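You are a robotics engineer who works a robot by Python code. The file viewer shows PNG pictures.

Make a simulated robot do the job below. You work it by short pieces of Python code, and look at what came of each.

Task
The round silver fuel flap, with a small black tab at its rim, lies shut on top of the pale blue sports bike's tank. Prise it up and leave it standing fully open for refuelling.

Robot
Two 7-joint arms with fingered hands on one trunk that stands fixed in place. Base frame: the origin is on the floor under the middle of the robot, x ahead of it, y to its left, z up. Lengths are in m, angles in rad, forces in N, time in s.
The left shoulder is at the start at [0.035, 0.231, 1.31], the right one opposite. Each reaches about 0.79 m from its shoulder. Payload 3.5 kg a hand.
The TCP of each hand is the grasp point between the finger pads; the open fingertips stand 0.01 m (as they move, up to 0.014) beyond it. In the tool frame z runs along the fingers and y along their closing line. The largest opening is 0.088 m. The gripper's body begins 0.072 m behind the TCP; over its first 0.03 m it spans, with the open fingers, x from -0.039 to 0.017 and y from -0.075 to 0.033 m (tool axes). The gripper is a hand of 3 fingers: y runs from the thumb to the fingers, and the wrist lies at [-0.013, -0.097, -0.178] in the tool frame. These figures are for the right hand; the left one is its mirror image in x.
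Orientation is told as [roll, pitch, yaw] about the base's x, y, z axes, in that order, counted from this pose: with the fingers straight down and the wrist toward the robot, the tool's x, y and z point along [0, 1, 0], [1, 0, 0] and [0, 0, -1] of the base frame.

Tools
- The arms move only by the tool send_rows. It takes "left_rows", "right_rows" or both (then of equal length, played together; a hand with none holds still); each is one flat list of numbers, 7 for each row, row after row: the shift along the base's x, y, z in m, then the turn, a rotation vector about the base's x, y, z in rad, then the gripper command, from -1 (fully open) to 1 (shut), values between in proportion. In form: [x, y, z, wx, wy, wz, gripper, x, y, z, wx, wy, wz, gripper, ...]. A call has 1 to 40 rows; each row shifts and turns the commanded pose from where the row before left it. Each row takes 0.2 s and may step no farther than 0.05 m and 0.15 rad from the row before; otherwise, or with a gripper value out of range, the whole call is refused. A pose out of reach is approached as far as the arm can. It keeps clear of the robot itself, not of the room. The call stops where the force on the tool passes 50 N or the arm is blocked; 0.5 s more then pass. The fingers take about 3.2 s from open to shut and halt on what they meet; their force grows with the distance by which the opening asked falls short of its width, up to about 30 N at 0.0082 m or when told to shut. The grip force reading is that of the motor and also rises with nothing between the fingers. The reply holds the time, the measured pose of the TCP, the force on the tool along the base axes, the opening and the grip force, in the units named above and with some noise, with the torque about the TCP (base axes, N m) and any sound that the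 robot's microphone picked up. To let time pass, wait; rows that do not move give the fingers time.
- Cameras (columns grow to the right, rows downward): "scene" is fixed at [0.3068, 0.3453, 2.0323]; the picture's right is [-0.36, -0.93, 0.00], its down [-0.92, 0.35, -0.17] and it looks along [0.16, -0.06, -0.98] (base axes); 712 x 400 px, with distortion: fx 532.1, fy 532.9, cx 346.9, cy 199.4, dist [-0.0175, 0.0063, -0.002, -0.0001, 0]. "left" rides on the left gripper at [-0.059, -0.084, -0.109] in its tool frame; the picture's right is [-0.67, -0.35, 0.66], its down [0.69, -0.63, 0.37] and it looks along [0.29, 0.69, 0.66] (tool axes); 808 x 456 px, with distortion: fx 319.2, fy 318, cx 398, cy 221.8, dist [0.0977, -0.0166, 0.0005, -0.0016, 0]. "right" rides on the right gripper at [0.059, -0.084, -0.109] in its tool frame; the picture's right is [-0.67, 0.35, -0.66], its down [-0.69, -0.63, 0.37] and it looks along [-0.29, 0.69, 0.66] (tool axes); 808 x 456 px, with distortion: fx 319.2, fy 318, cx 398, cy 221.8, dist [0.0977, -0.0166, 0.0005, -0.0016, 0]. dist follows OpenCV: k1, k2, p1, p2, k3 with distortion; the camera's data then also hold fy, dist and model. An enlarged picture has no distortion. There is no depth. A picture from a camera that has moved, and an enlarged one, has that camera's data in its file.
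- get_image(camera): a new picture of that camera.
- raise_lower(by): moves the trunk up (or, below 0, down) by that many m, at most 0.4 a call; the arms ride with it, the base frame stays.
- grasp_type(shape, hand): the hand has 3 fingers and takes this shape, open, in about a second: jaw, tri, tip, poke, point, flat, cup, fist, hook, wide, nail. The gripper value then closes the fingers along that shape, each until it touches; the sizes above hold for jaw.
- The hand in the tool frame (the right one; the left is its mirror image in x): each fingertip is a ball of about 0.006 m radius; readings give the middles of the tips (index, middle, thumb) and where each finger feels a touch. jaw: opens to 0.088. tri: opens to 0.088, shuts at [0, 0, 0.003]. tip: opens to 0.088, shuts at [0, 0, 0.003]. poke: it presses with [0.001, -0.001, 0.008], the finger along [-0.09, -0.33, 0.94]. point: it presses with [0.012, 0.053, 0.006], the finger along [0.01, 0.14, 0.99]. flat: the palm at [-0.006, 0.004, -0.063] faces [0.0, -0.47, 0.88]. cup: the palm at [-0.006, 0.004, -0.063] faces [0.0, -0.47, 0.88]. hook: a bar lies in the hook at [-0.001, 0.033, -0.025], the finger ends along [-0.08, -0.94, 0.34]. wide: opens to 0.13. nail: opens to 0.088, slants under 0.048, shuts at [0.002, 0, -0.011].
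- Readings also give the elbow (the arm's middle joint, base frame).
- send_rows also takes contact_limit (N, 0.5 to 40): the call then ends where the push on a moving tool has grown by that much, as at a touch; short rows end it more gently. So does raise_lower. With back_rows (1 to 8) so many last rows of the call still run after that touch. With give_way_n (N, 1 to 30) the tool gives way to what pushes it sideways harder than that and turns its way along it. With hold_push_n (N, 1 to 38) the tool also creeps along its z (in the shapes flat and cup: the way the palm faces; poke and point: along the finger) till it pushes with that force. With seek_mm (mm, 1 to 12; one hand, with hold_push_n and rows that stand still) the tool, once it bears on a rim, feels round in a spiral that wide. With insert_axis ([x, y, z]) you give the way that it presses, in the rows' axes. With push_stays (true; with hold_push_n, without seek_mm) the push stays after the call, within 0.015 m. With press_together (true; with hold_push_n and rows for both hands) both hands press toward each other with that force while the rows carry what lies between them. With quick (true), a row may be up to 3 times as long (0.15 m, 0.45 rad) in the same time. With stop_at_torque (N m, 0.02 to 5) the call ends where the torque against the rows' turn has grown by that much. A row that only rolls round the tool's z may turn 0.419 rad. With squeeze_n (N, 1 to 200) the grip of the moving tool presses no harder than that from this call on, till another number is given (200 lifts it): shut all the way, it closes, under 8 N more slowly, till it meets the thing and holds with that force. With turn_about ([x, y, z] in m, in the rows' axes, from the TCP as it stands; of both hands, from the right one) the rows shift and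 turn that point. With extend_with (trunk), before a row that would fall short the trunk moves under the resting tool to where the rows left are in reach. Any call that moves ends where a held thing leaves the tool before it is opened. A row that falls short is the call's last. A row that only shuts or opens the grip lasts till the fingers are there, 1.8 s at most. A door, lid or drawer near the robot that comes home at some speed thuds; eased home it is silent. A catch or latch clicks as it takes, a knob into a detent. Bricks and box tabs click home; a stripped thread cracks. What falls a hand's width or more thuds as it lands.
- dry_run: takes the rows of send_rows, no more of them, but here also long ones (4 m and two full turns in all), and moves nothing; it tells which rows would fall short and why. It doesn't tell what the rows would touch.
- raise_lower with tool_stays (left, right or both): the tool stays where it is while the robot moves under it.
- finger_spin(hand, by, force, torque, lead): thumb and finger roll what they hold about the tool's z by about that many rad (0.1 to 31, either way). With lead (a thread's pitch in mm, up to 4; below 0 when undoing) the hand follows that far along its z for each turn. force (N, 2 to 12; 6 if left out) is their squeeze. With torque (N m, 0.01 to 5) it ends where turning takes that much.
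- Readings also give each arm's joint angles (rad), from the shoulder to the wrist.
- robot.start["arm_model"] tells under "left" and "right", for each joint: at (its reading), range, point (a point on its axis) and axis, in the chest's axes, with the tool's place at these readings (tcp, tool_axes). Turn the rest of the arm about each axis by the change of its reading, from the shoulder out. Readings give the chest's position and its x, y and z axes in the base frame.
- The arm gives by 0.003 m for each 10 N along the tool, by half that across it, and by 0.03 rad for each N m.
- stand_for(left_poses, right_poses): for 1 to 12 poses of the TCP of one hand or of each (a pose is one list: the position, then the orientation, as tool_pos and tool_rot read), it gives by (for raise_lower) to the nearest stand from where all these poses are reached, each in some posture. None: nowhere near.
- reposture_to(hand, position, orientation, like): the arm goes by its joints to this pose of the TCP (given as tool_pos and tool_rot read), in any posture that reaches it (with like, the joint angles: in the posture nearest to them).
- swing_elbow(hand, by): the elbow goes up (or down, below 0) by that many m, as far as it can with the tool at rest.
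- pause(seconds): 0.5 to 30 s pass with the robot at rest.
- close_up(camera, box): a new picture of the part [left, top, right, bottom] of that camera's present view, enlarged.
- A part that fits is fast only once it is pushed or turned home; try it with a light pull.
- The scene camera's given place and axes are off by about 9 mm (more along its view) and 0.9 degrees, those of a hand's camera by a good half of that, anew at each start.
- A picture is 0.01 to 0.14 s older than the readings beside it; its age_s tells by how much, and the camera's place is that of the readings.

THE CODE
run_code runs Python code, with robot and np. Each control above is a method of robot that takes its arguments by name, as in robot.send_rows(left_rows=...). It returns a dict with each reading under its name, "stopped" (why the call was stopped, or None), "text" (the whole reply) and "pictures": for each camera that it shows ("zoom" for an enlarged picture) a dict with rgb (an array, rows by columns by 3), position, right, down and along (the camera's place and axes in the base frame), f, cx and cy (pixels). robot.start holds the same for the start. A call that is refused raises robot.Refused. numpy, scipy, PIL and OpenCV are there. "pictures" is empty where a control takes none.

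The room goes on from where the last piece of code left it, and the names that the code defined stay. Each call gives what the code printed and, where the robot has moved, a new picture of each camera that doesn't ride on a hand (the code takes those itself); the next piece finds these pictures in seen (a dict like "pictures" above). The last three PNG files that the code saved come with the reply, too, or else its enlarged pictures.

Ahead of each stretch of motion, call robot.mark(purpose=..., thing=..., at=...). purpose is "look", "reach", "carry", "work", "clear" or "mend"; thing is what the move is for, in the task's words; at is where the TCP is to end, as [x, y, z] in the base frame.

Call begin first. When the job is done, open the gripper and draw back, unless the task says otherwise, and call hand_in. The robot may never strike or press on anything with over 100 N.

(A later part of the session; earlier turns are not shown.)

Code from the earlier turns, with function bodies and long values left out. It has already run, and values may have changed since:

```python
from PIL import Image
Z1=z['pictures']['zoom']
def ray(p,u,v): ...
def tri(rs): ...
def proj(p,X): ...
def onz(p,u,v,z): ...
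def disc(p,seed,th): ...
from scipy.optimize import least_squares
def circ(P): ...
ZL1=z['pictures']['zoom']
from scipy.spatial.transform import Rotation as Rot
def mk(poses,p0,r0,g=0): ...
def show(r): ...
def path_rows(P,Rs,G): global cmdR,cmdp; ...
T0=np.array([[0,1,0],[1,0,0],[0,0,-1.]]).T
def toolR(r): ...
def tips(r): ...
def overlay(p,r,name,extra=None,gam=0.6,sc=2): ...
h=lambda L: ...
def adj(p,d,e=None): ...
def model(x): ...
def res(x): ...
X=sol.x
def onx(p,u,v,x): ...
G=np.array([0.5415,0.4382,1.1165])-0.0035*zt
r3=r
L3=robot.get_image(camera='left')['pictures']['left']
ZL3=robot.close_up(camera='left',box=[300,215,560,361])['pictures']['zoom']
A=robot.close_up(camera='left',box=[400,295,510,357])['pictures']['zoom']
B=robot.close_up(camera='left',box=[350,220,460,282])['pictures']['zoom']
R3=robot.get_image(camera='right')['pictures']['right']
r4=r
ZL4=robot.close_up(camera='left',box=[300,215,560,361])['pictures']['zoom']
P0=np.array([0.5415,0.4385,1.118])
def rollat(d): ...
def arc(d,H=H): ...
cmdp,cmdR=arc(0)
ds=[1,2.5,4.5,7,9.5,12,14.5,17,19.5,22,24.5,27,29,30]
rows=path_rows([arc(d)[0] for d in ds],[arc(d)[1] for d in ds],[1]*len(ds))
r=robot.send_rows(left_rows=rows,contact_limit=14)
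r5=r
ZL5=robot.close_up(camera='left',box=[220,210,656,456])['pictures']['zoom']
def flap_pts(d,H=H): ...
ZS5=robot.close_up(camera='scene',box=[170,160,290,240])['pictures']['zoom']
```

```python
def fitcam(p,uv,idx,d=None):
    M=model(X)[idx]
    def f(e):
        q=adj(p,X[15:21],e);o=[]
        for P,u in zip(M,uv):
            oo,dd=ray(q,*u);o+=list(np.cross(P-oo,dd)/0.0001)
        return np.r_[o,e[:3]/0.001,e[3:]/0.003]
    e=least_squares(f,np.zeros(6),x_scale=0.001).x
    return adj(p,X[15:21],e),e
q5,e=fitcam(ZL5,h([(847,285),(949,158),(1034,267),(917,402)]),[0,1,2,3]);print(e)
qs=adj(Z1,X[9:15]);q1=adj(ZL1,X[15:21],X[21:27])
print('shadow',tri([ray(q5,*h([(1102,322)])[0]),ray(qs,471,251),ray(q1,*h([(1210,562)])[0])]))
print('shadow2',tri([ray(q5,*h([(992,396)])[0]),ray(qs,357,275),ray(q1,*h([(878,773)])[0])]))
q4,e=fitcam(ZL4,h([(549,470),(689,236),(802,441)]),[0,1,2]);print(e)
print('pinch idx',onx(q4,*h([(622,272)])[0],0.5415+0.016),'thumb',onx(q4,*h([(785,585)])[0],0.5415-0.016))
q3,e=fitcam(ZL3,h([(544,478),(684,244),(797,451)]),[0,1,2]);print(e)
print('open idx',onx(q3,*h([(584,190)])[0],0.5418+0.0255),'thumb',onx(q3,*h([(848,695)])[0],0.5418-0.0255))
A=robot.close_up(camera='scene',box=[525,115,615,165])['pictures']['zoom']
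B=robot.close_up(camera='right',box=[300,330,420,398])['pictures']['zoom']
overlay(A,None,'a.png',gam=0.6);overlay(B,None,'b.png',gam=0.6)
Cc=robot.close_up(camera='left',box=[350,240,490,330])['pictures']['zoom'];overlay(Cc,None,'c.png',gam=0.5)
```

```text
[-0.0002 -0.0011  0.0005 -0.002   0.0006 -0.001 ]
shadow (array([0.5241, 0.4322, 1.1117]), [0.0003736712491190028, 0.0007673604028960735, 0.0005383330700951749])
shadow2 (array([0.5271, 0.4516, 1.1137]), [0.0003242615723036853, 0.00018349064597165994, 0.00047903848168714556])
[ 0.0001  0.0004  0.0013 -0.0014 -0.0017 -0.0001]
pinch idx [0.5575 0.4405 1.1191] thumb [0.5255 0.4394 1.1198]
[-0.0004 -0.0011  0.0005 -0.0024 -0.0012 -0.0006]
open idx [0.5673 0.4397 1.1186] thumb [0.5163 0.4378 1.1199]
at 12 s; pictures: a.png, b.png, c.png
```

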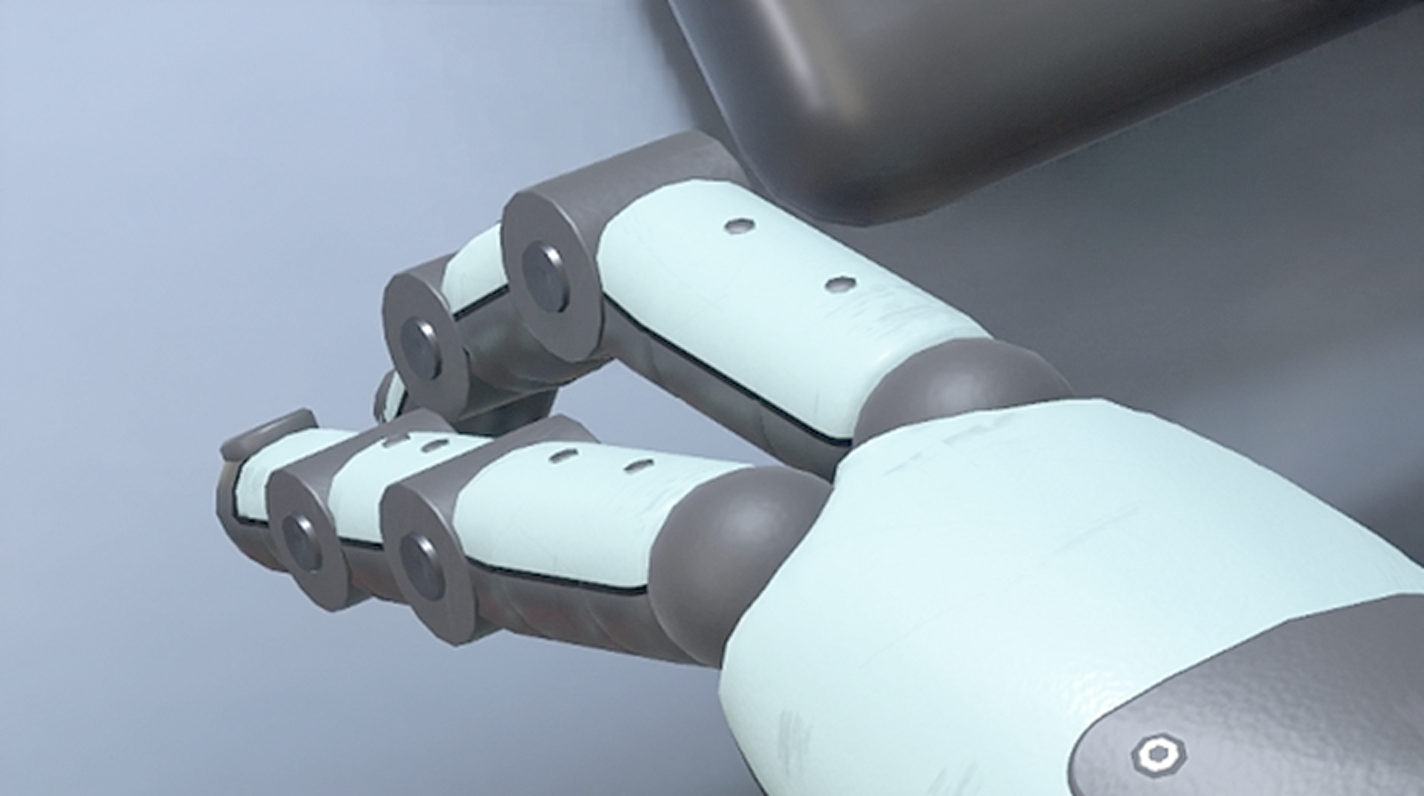

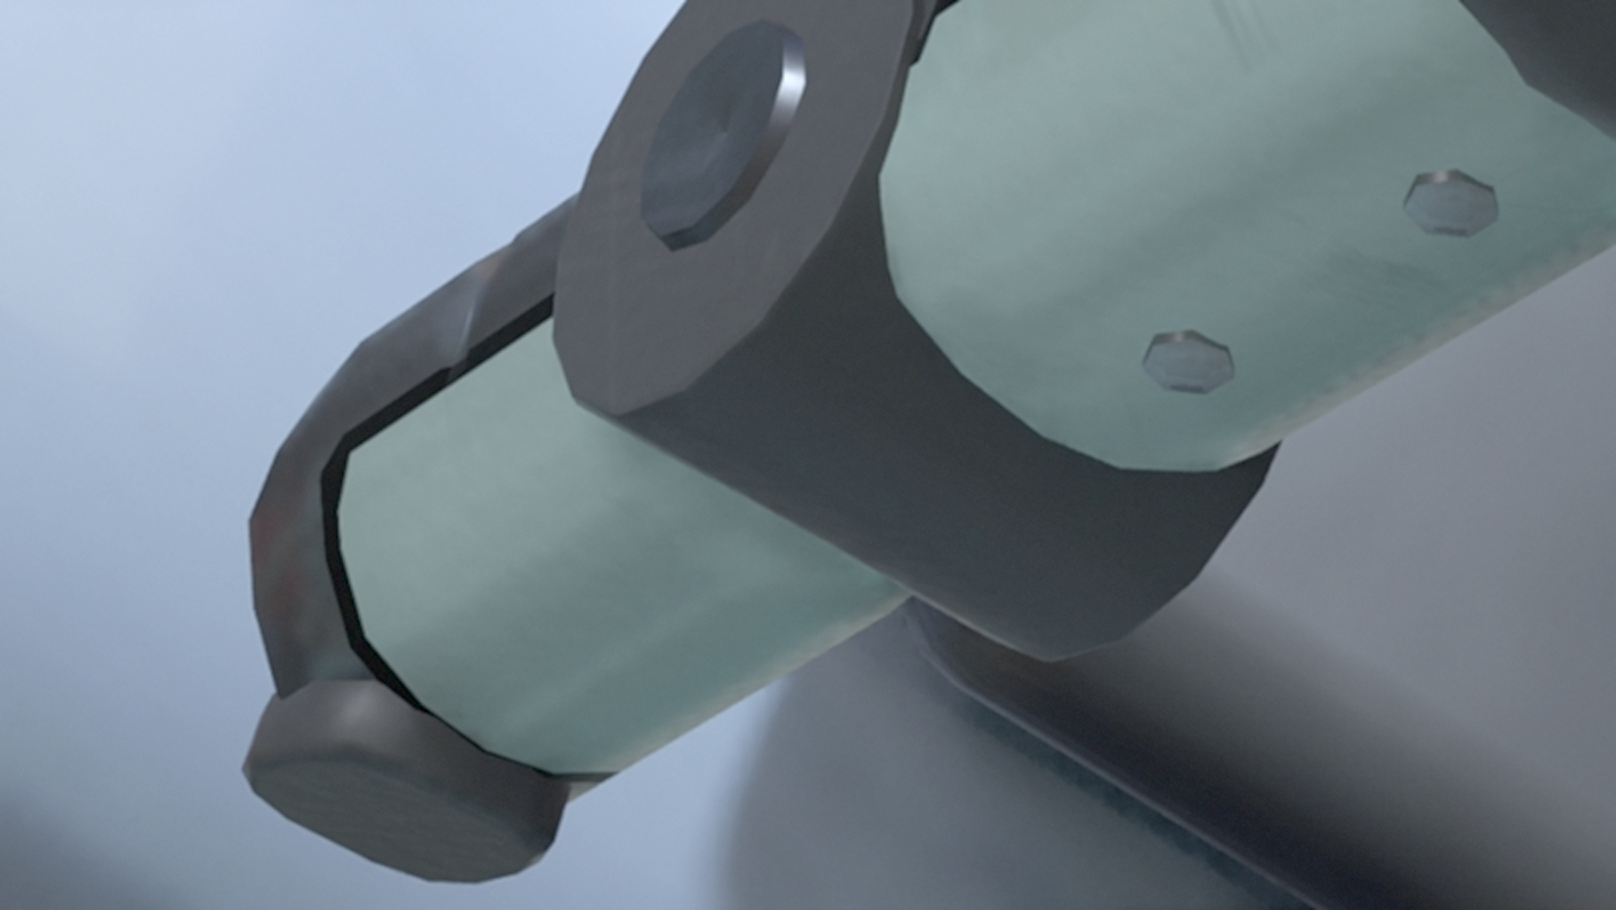

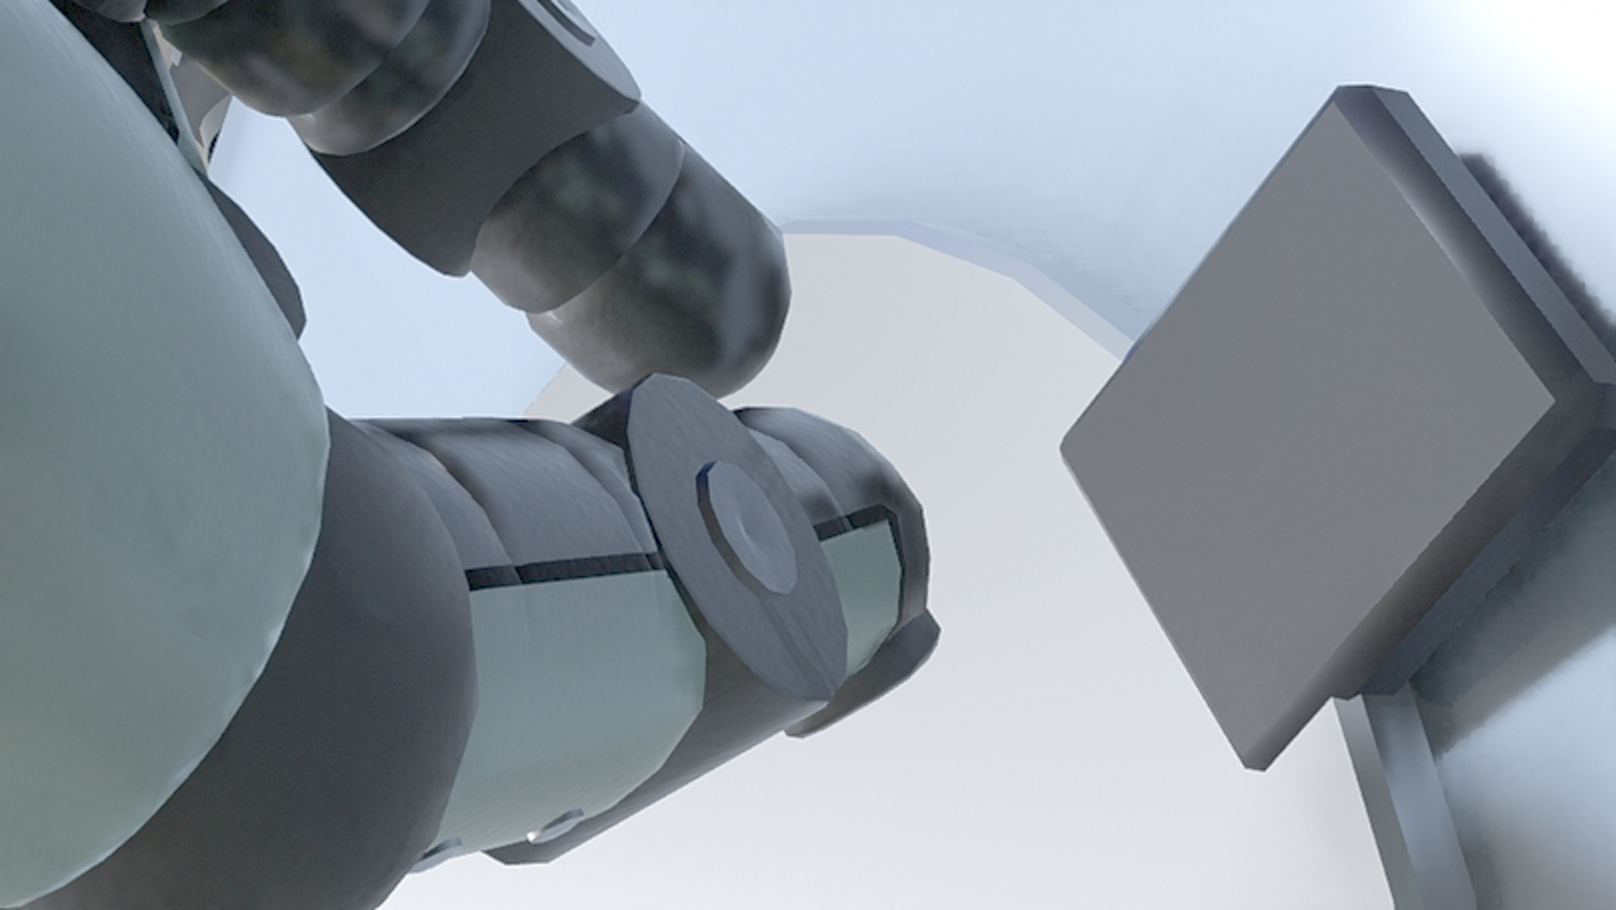

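```python
robot.mark(purpose="mend",thing="black tab of the fuel flap",at=[0.5415,0.435,1.11])
r=robot.grasp_type(shape='nail',hand='left');show(r)
cmdp=np.array(r5['left_tool_pos']);cmdR=Rot.from_euler('xyz',r5['left_tool_rot'])
Rn=Rot.from_euler('x',0.1);tgt=np.array([0.5412,0.4345,1.131])
n=10;t=np.arange(1,n+1)/n;s=t*t*(3-2*t);a0=cmdp.copy();Ra=cmdR;dv=(Rn*Ra.inv()).as_rotvec()
rows=path_rows([a0+(tgt-a0)*u for u in s],[Rot.from_rotvec(dv*u)*Ra for u in s],[0.2]*n)
r=robot.send_rows(left_rows=rows);show(r);r6=r
ZL6=robot.close_up(camera='left',box=[280,205,540,351])['pictures']['zoom']
overlay(adj(ZL6,X[15:21]),r6,'a.png',model(X),gam=0.5)
print(tips(r6))
```

```text
stopped: None
clock: 12.7
left_tool_pos: [0.5416, 0.445, 1.159]
left_tool_rot: [0.271, -0.004, 0.002]
left_ft_force: [-0.5, 0.0, -0.5]
left_moment: [0.01, -0.01, 0.01]
left_grip_width: 0.0826
left_finger_force: 0.2
left_shape: nail
left_fingertips: [[-0.0005, 0.0482, 0.0021], [0.007, -0.0029, -0.0401], [0.0, -0.0474, 0.0017]]
left_joint angles: [1.152, 0.058, 1.019, 1.609, 1.92, 2.07, 1.475]
left_elbow: [0.3125, 0.221, 1.1661]
stopped: None
clock: 15.0
left_tool_pos: [0.5413, 0.4348, 1.131]
left_tool_rot: [0.098, 0.001, 0.004]
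left_ft_force: [0.2, 0.0, 0.9]
left_moment: [0.01, 0.0, -0.01]
left_grip_width: 0.0349
left_finger_force: 0.1
left_shape: nail
left_fingertips: [[-0.0008, 0.0236, -0.011], [0.0073, -0.0041, -0.0394], [-0.0015, -0.0239, -0.0115]]
left_joint angles: [1.145, 0.063, 1.103, 1.574, 1.96, 2.138, 1.489]
left_elbow: [0.311, 0.2278, 1.1625]
left joints allow a turn about the tool's z of: [1.571, -1.222]
[[0.5649 0.433  1.1418]
 [0.5372 0.4382 1.1709]
 [0.5174 0.4321 1.1423]]
at 15 s; pictures: scene, a.png
```

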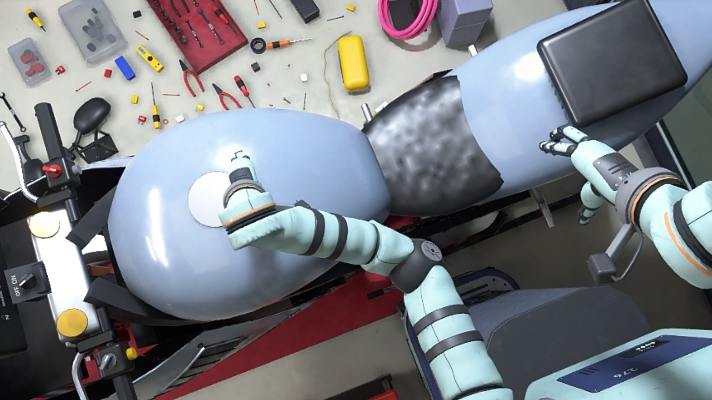

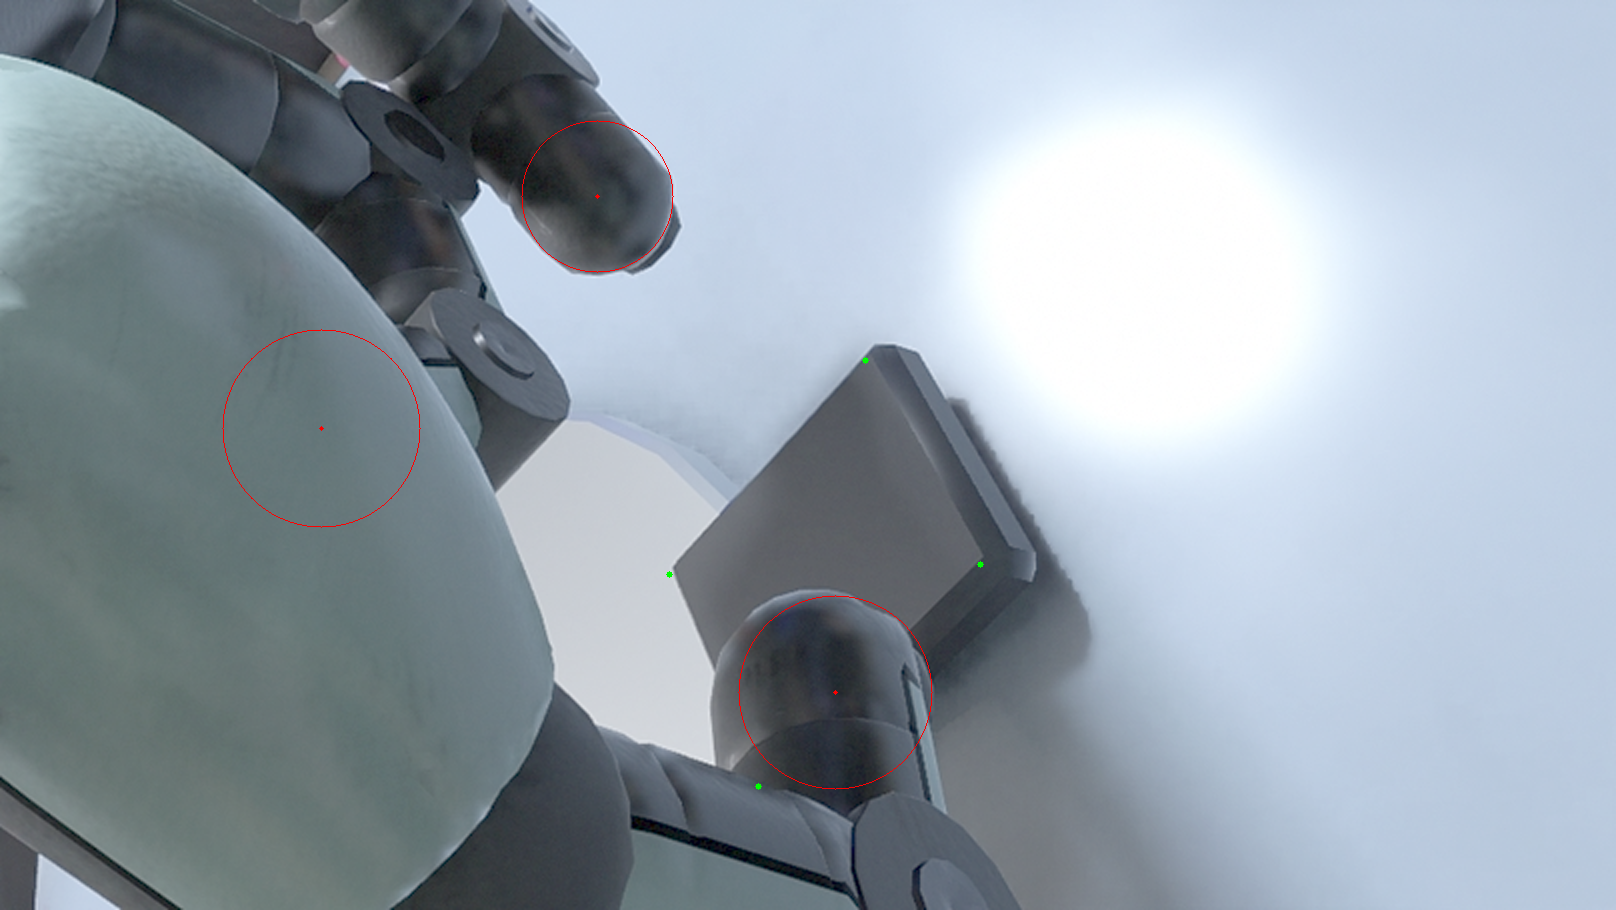

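```python
L6=robot.get_image(camera='left')['pictures']['left']
A6=robot.close_up(camera='left',box=[340,205,440,262])['pictures']['zoom'];overlay(A6,None,'a.png',gam=0.5)
B6=robot.close_up(camera='left',box=[200,150,640,398])['pictures']['zoom'];overlay(B6,None,'b.png',gam=0.5)
q6=adj(ZL6,X[15:21])
def intool(q,r,u,xt):
    o,d=ray(q,*u);R=toolR(r);o=R.T@(o-r['left_tool_pos']);d=R.T@d
    return o+d*(xt-o[0])/d[0]
print('ball',intool(q6,r6,h([(594,196)])[0],0))
print('nail',intool(q6,r6,h([(680,226)])[0],-0.004),intool(q6,r6,h([(633,273)])[0],0.004))
print('thumb',intool(q6,r6,h([(818,692)])[0],0))
```

```text
ball [ 0.     0.025 -0.01 ]
nail [-0.004   0.019  -0.0068] [ 0.004   0.0235 -0.0025]
thumb [ 0.     -0.0226 -0.0108]
at 15 s; pictures: a.png, b.png
```

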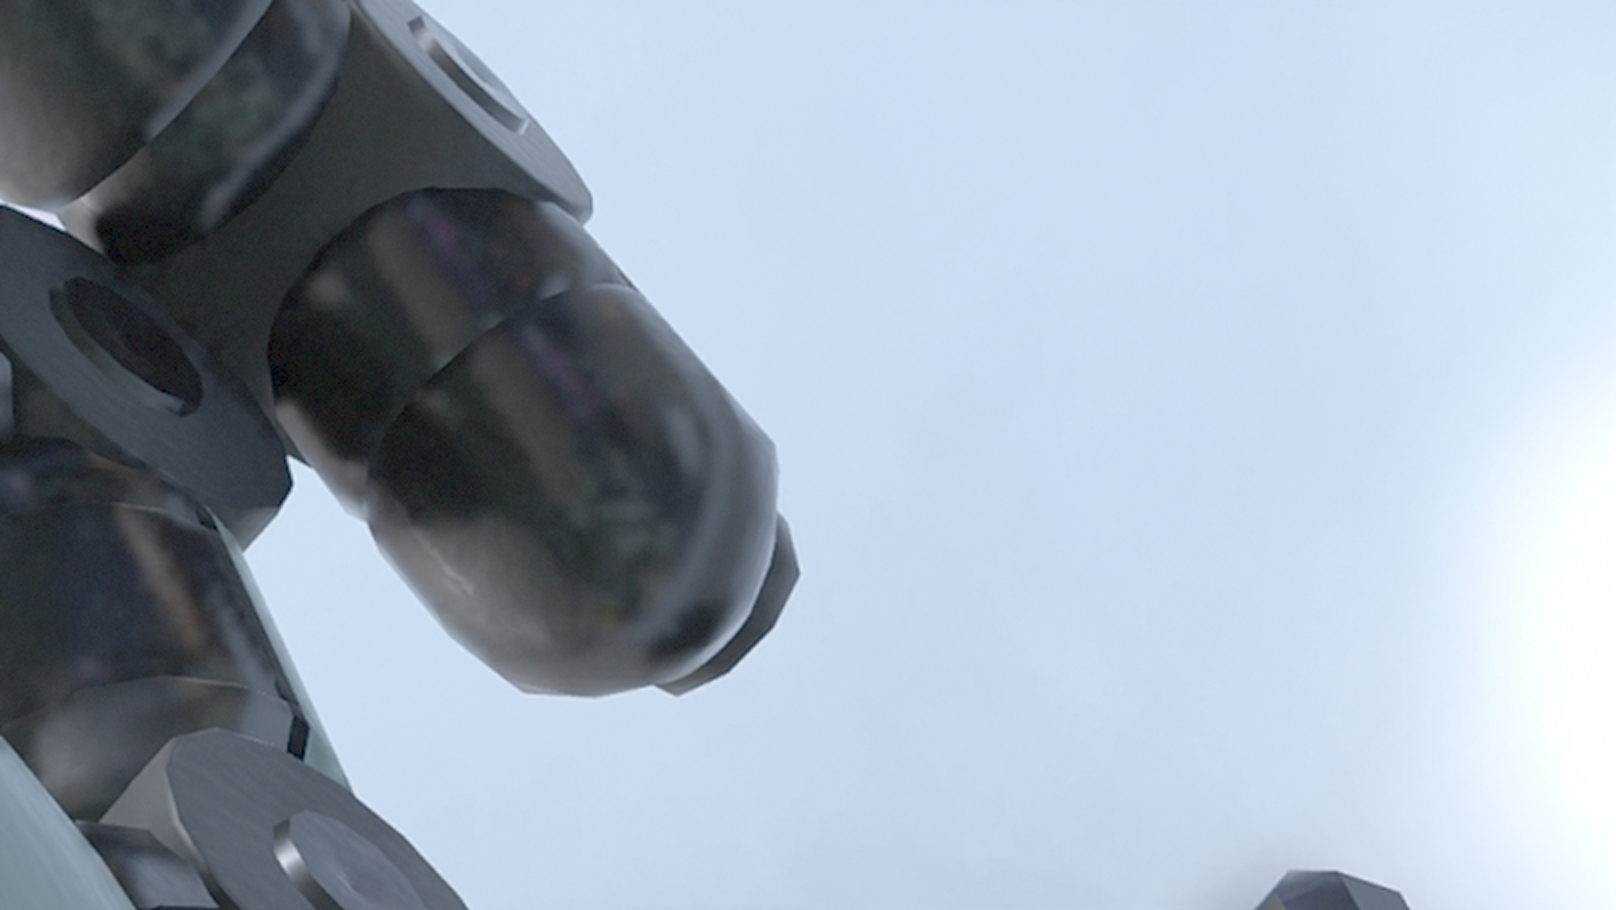

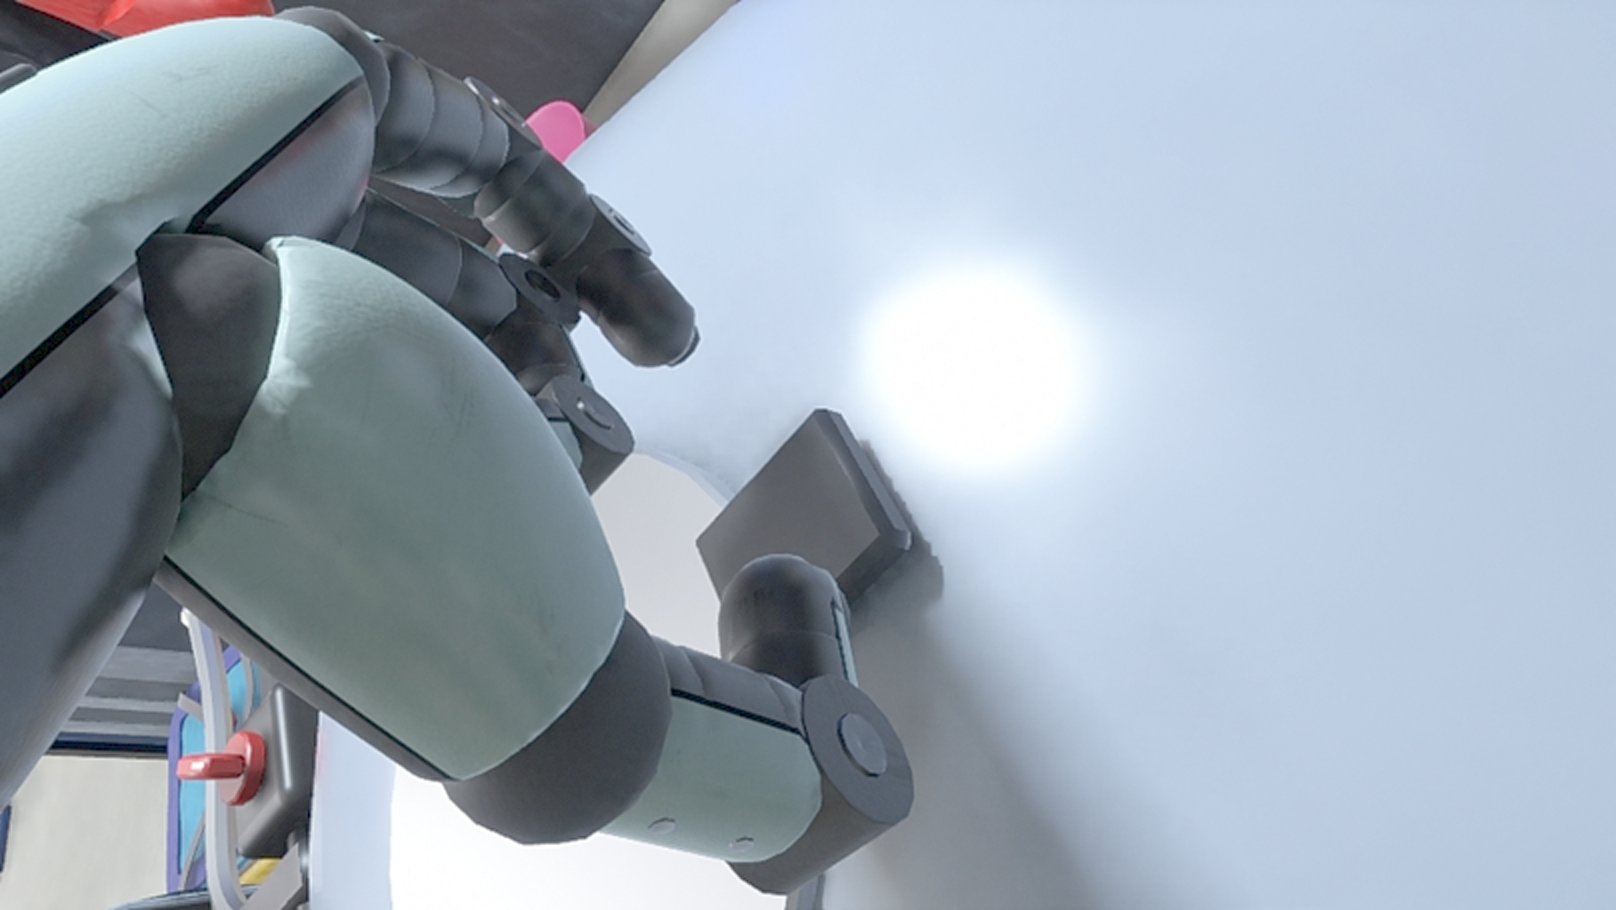

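```python
tgt=np.array([0.5414,0.4380,1.1105])
robot.mark(purpose="mend",thing="black tab of the fuel flap",at=[0.5414,0.438,1.107])
n=6;t=np.arange(1,n+1)/n;s=t*t*(3-2*t);a0=cmdp.copy()
rows=path_rows([a0+(tgt-a0)*u for u in s],[Rn]*n,[0.28]*n)
r=robot.send_rows(left_rows=rows,contact_limit=4);show(r)
if r['stopped'] is None:
    r=robot.send_rows(left_rows=[0,0,0,0,0,0,0.28]*5,hold_push_n=5);show(r)
r7=r
ZL7=robot.close_up(camera='left',box=[280,205,540,351])['pictures']['zoom']
overlay(adj(ZL7,X[15:21]),r7,'a.png',model(X),gam=0.5)
print(tips(r7))
```

```text
stopped: None
clock: 16.5
left_tool_pos: [0.5417, 0.4387, 1.1103]
left_tool_rot: [0.098, 0.001, 0.004]
left_ft_force: [0.0, -0.6, -0.1]
left_moment: [0.0, 0.0, 0.0]
left_grip_width: 0.031
left_finger_force: 0.0
left_shape: nail
left_fingertips: [[-0.0017, 0.0215, -0.01], [0.0071, -0.0027, -0.0398], [-0.0013, -0.0231, -0.0114]]
left_joint angles: [1.119, 0.049, 1.127, 1.566, 2.014, 2.073, 1.513]
left_elbow: [0.3086, 0.2251, 1.1531]
left joints allow a turn about the tool's z of: [1.571, -1.222]
stopped: None
clock: 17.8
left_tool_pos: [0.5427, 0.4385, 1.1059]
left_tool_rot: [0.098, 0.003, 0.005]
left_ft_force: [-1.6, -1.3, 3.1]
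left_mean force: [-0.32, -0.12, 1.6]
left_moment: [0.04, 0.01, 0.01]
left_grip_width: 0.0313
left_finger_force: 0.1
left_shape: nail
left_fingertips: [[-0.0017, 0.0215, -0.01], [0.0071, -0.0027, -0.0398], [-0.0001, -0.0219, -0.0112]]
left_touch: [-, -, [0.0025, -0.0184, -0.0056]]
left_joint angles: [1.112, 0.045, 1.133, 1.564, 2.026, 2.058, 1.518]
left_elbow: [0.3034, 0.2237, 1.1519]
left joints allow a turn about the tool's z of: [1.571, -1.222]
[[0.5642 0.4359 1.1156]
 [0.5401 0.4417 1.1462]
 [0.5208 0.4372 1.1171]]
at 18 s; pictures: scene, a.png
```

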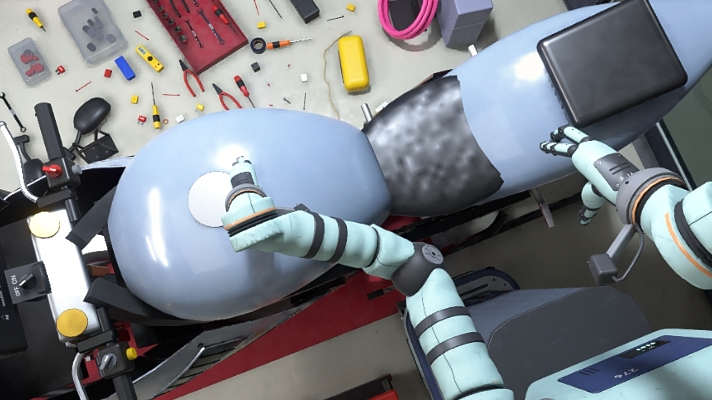

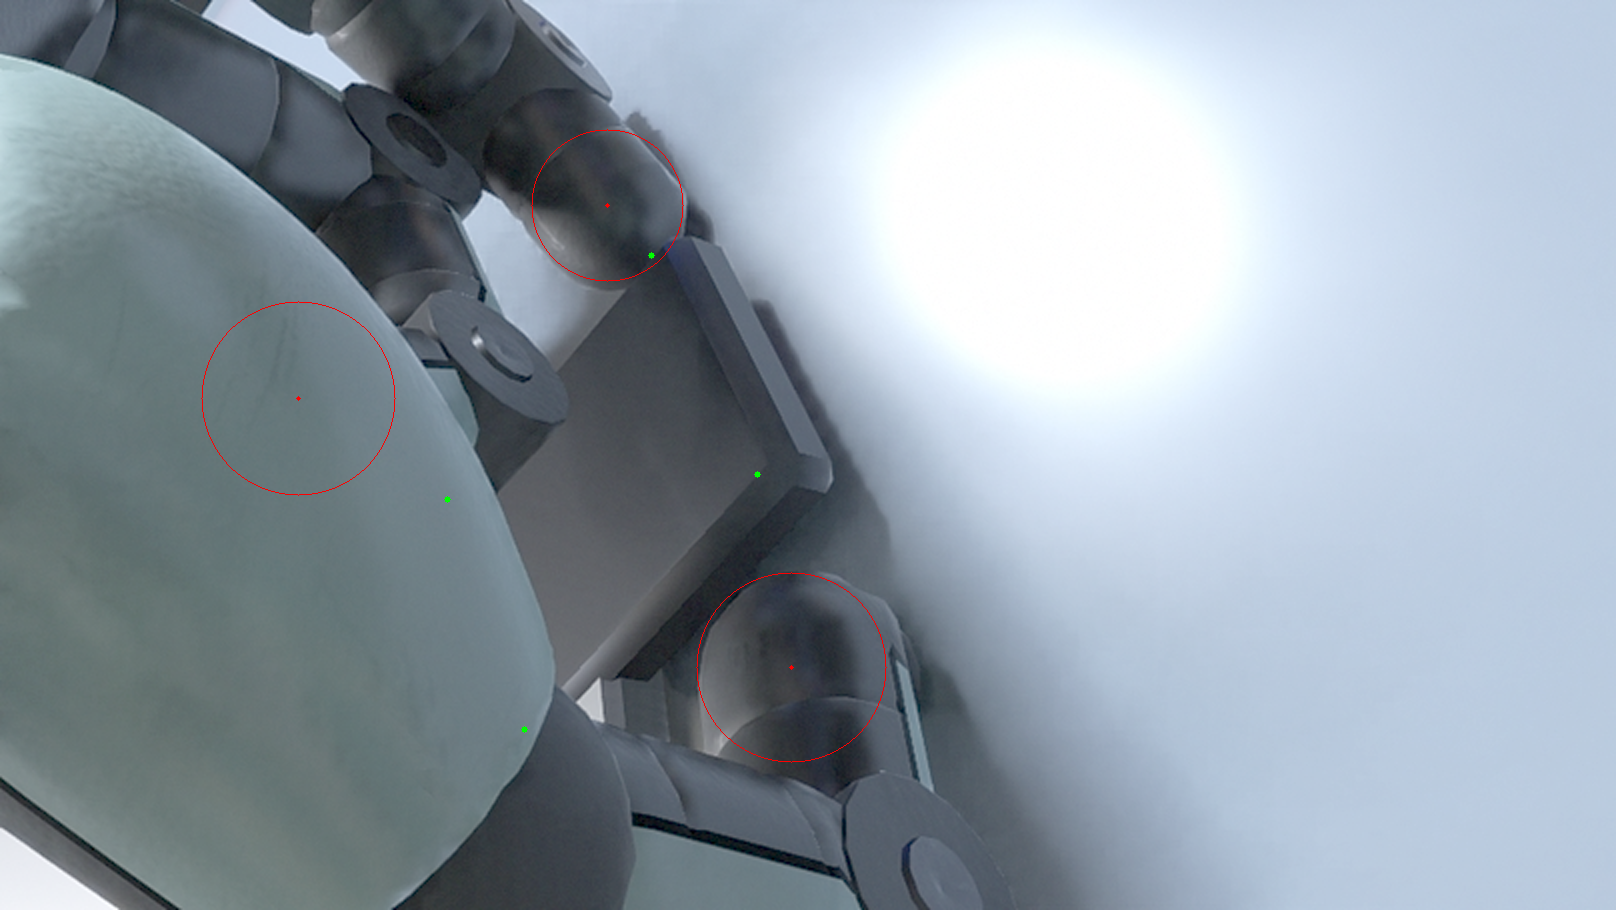

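```python
r=robot.send_rows(left_rows=[0,0,0,0,0,0,1],squeeze_n=10,hold_push_n=4);show(r);r8=r
ZL8=robot.close_up(camera='left',box=[280,205,540,351])['pictures']['zoom']
overlay(adj(ZL8,X[15:21]),r8,'a.png',model(X),gam=0.5)
print(tips(r8))
```

```text
stopped: None
clock: 19.5
left_tool_pos: [0.5412, 0.4385, 1.106]
left_tool_rot: [0.098, 0.003, 0.005]
left_ft_force: [0.7, -0.3, 3.0]
left_moment: [0.01, 0.0, 0.02]
left_grip_width: 0.0206
left_finger_force: 10.6
left_shape: nail
left_fingertips: [[-0.0021, 0.0156, -0.011], [0.007, -0.0031, -0.045], [-0.0021, -0.0161, -0.0134]]
left_touch: [[-0.0019, 0.0132, -0.0107], -, [-0.0019, -0.0114, -0.0113]]
left_joint angles: [1.11, 0.044, 1.134, 1.566, 2.028, 2.056, 1.518]
left_elbow: [0.3016, 0.2237, 1.1485]
left joints allow a turn about the tool's z of: [1.571, -1.222]
[[0.5568 0.4354 1.1167]
 [0.5382 0.441  1.1515]
 [0.5252 0.435  1.1192]]
at 20 s; pictures: scene, a.png
```

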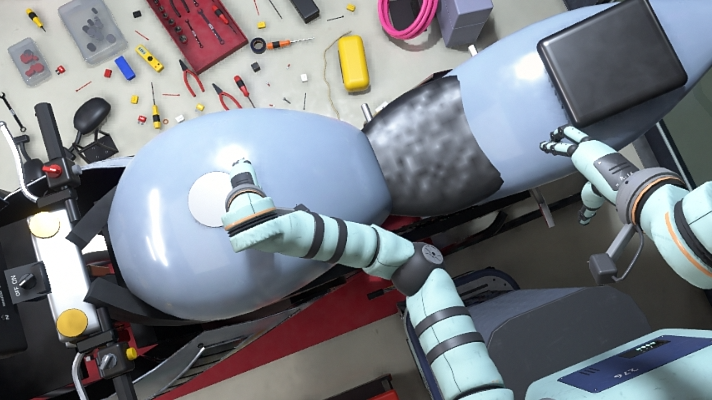

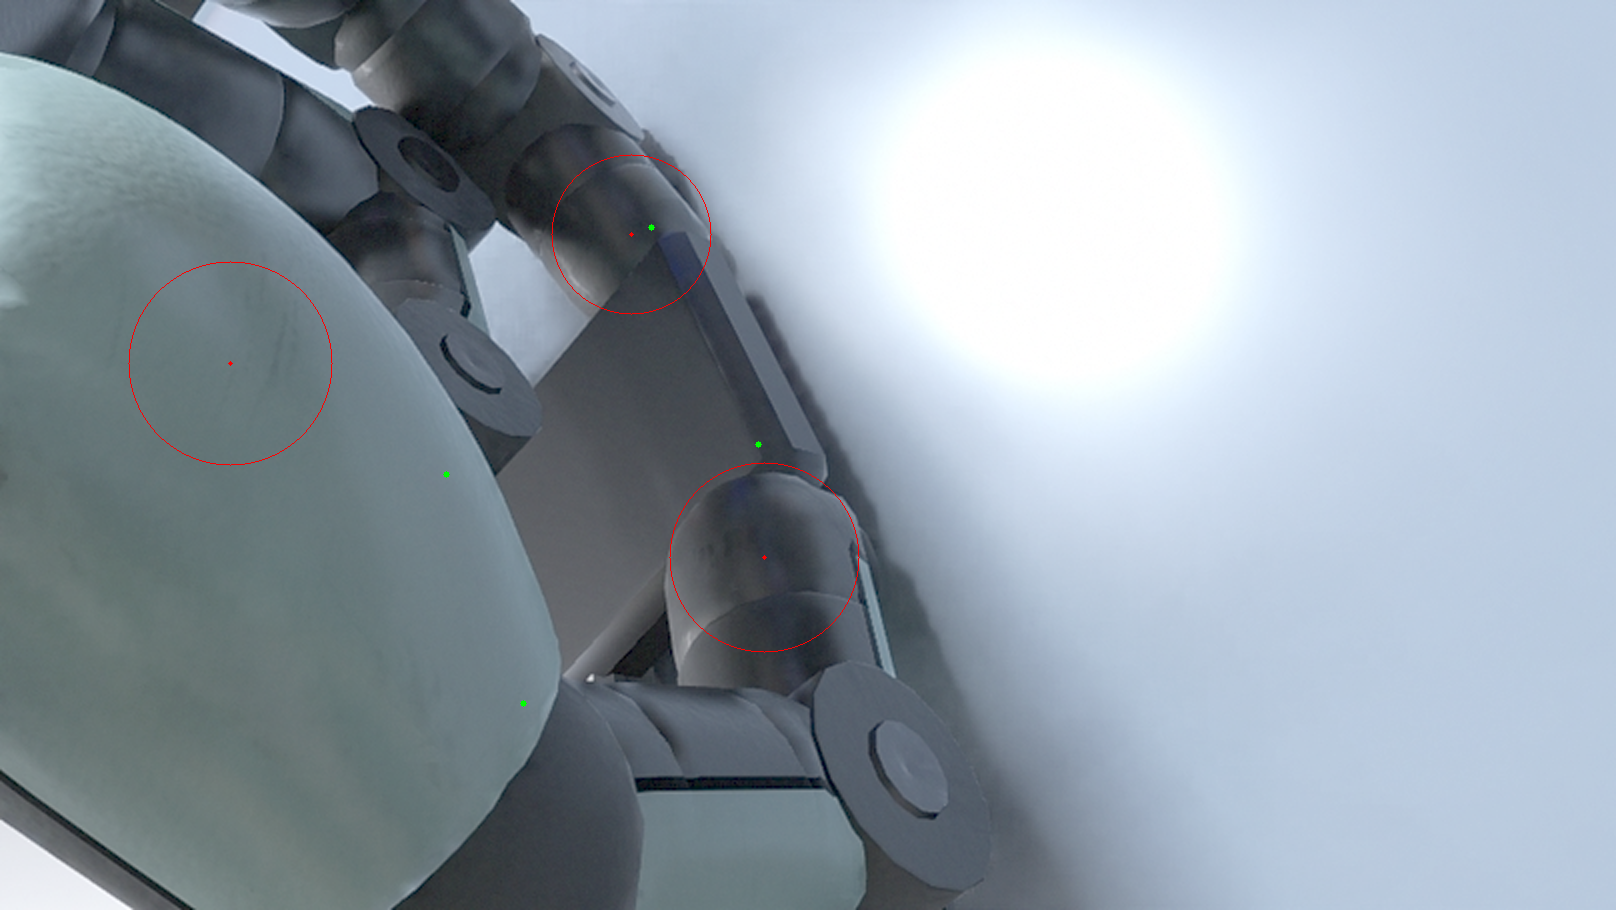

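```python
H=np.array([0.5415,0.5490,1.1155])
tp=np.array([-0.002,0,-0.011])
cmdp=np.array([0.5415,0.4385,1.1053]);cmdR=Rn
P0=np.array([0.5415,0.4385,1.106])+Rn.apply(T0@tp)
def rollat(d): return 0.1-0.35*np.tanh(np.radians(d)/0.35)
def arc(d):
    R=Rot.from_euler('x',rollat(d))
    return H+Rot.from_euler('x',-np.radians(d)).apply(P0-H)-R.apply(T0@tp),R
print(robot.dry_run(left_rows=mk([list(arc(d)[0])+[rollat(d),0,0] for d in range(10,130,10)],cmdp,[0.1,0,0]))['text'])
robot.mark(purpose="work",thing="fuel flap",at=[float(v) for v in arc(100)[0]])
ds=[1,2.5,4.5,6.5,8.5,10.5,12.5,14,15]
rows=path_rows([arc(d)[0] for d in ds],[arc(d)[1] for d in ds],[1]*len(ds))
r=robot.send_rows(left_rows=rows,contact_limit=16);show(r);r9=r
ZL9=robot.close_up(camera='left',box=[280,205,540,351])['pictures']['zoom']
overlay(adj(ZL9,X[15:21]),r9,'a.png',flap_pts(15,H),gam=0.5)
W9=robot.close_up(camera='left',box=[220,210,656,456])['pictures']['zoom']
overlay(adj(W9,X[15:21]),None,'b.png',flap_pts(15,H),gam=0.8)
```

```text
left hand would fall short: row 12 (row 12: the arm is stretched; short by 0.01 m and 0.0 rad; no clear posture reaches the last pose from here; it does with the tool turned by [0.192, -0.175, 0.052] rad about the base axes; with extend_with the robot looks for a place from which the rows are in reach)
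left fingertips at the last pose, as now bent (base frame): [[0.557, 0.607, 1.212], [0.538, 0.625, 1.243], [0.525, 0.608, 1.214]]
stopped: None
clock: 21.8
left_tool_pos: [0.5416, 0.4414, 1.133]
left_tool_rot: [-0.121, 0.005, 0.001]
left_ft_force: [-0.7, -0.9, 0.3]
left_moment: [0.01, -0.03, -0.02]
left_grip_width: 0.0195
left_finger_force: 10.2
left_shape: nail
left_fingertips: [[-0.0021, 0.0156, -0.011], [0.0072, -0.0022, -0.0489], [-0.0018, -0.016, -0.0123]]
left_touch: [[-0.002, 0.012, -0.0113], -, [-0.0014, -0.0119, -0.0117]]
left_joint angles: [1.18, 0.169, 1.192, 1.459, 1.96, 2.309, 1.457]
left_elbow: [0.3143, 0.2578, 1.1762]
left joints allow a turn about the tool's z of: [1.222, -1.396]
at 22 s; pictures: scene, a.png, b.png
```

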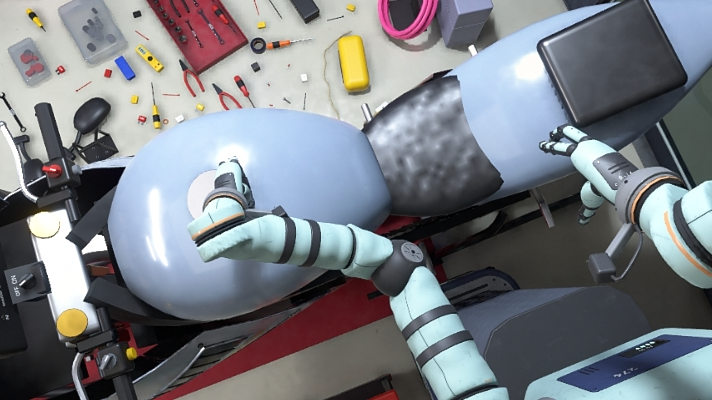

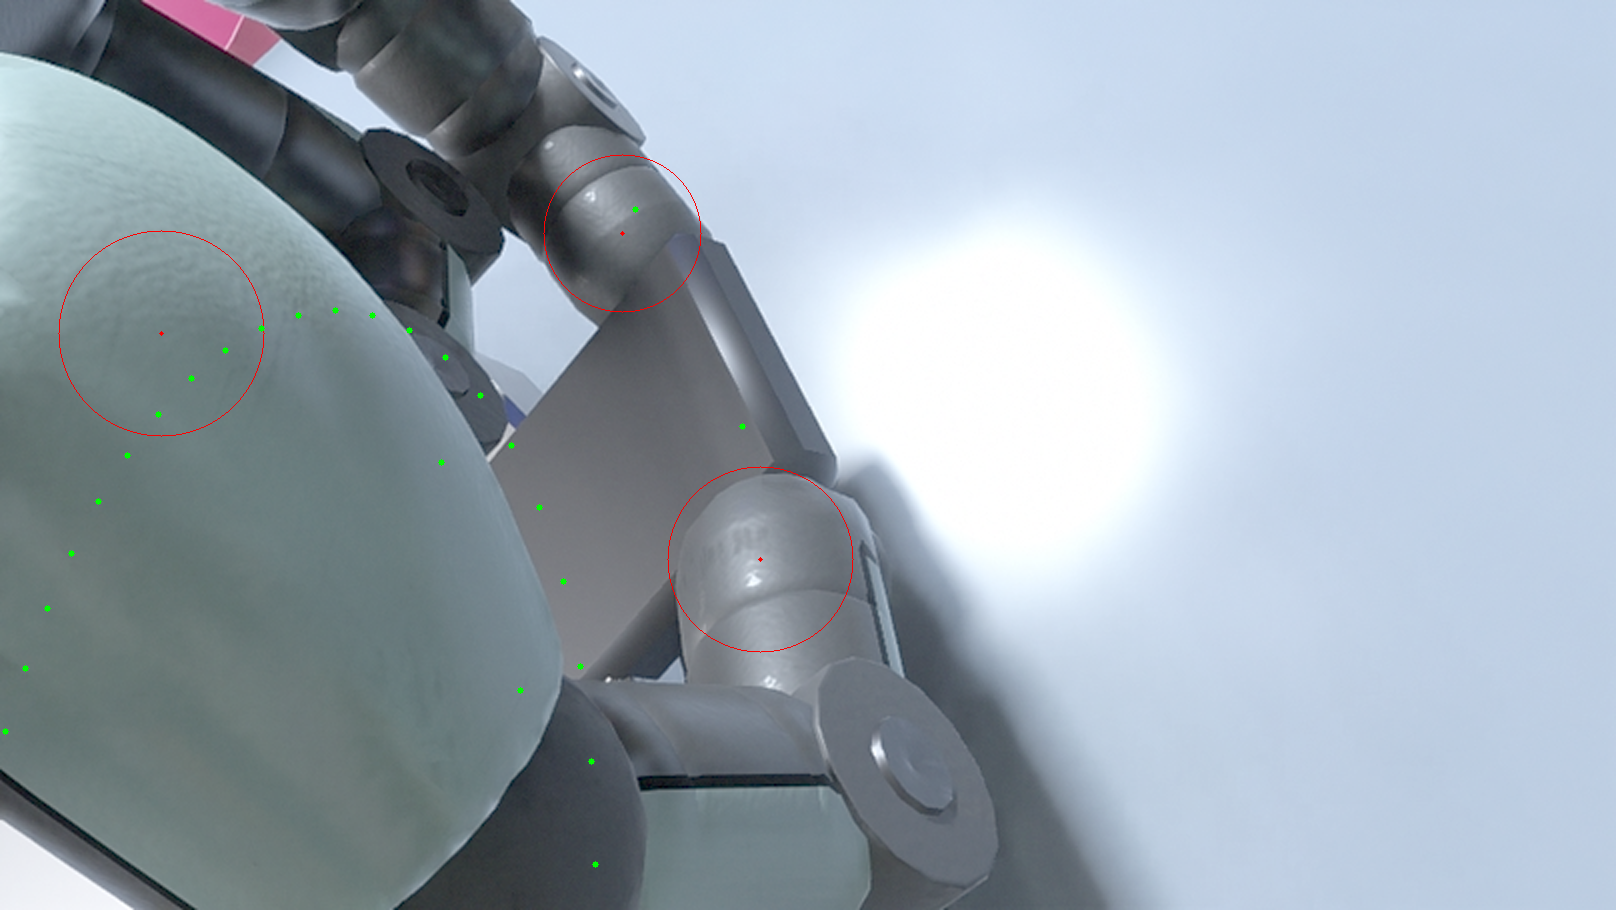

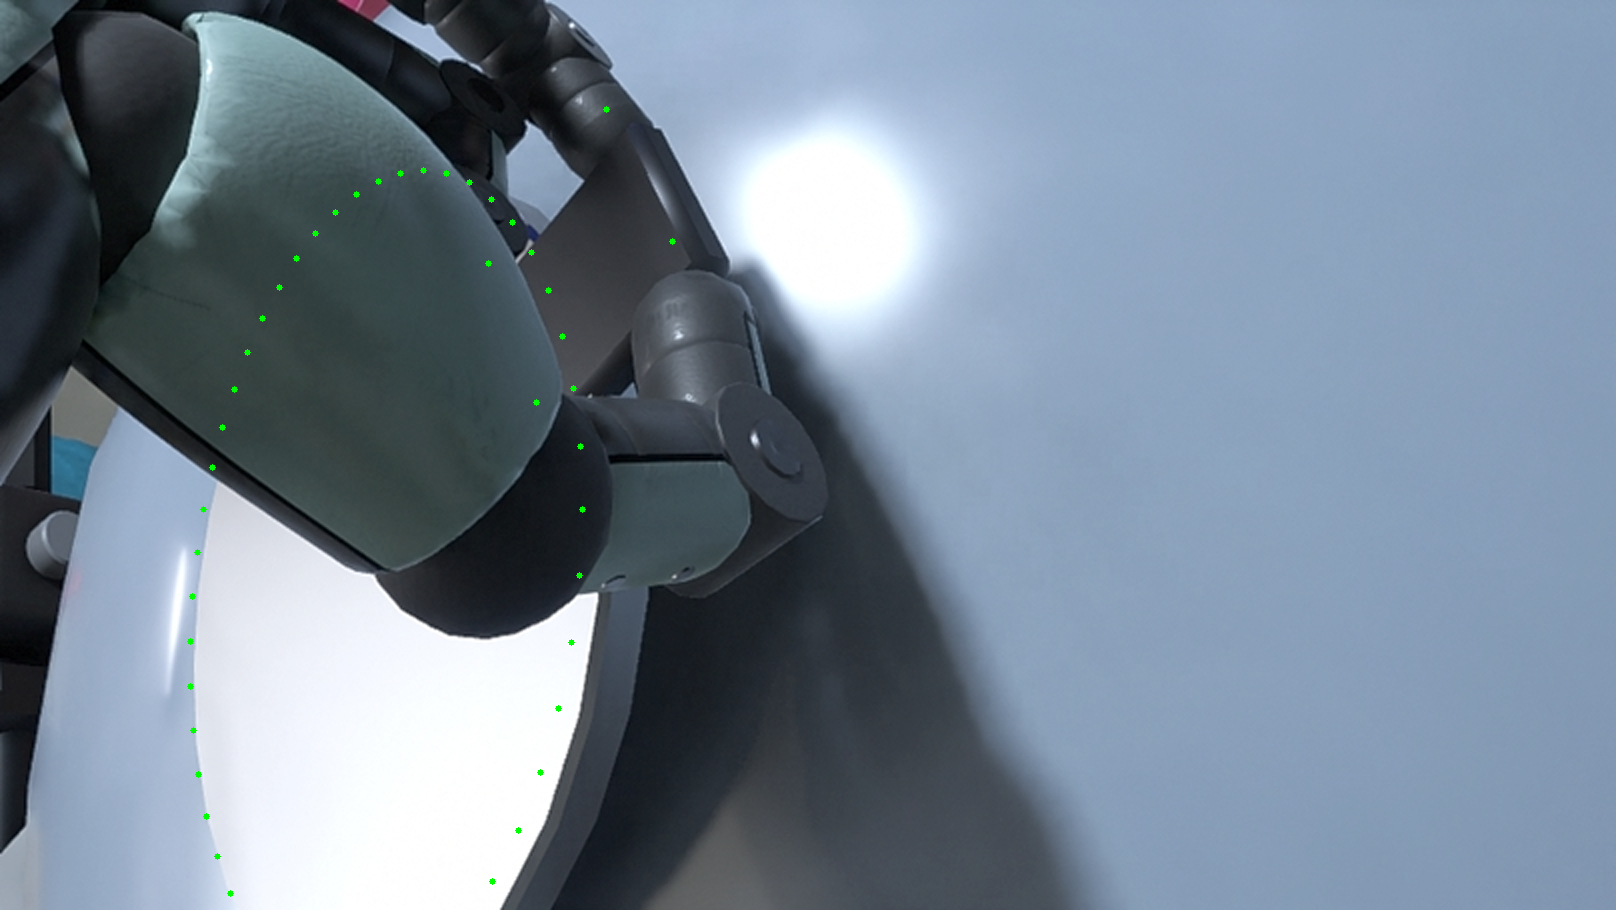

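```python
ra15=rollat(15)
def rollat(d): return ra15-0.04*np.tanh((d-15)/6)
ds=[16.5,19,22,25,28,31,34,37,40,43,46,49,52,54,55]
rows=path_rows([arc(d)[0] for d in ds],[arc(d)[1] for d in ds],[1]*len(ds))
r=robot.send_rows(left_rows=rows,contact_limit=10);show(r);r10=r
ZL10=robot.close_up(camera='left',box=[280,205,540,351])['pictures']['zoom']
overlay(adj(ZL10,X[15:21]),r10,'a.png',flap_pts(54.3,H),gam=0.5)
W10=robot.close_up(camera='left',box=[220,210,656,456])['pictures']['zoom']
overlay(adj(W10,X[15:21]),None,'b.png',flap_pts(54.3,H),gam=0.8)
print(cmdp)
```

```text
stopped: None
clock: 25.7
left_tool_pos: [0.5414, 0.4858, 1.1968]
left_tool_rot: [-0.163, 0.002, -0.001]
left_ft_force: [1.1, -0.9, 1.9]
left_moment: [0.01, 0.01, 0.0]
left_grip_width: 0.0198
left_finger_force: 10.1
left_shape: nail
left_fingertips: [[-0.0021, 0.0156, -0.011], [0.0072, -0.0022, -0.0489], [-0.0013, -0.0157, -0.0118]]
left_touch: [[-0.001, 0.0125, -0.0094], -, [-0.0005, -0.012, -0.0118]]
left_joint angles: [1.292, 0.391, 1.187, 1.251, 1.887, 2.424, 1.408]
left_elbow: [0.325, 0.3087, 1.234]
left joints allow a turn about the tool's z of: [0.873, -1.745]
[0.5415 0.4851 1.1981]
at 26 s; pictures: scene, a.png, b.png
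```

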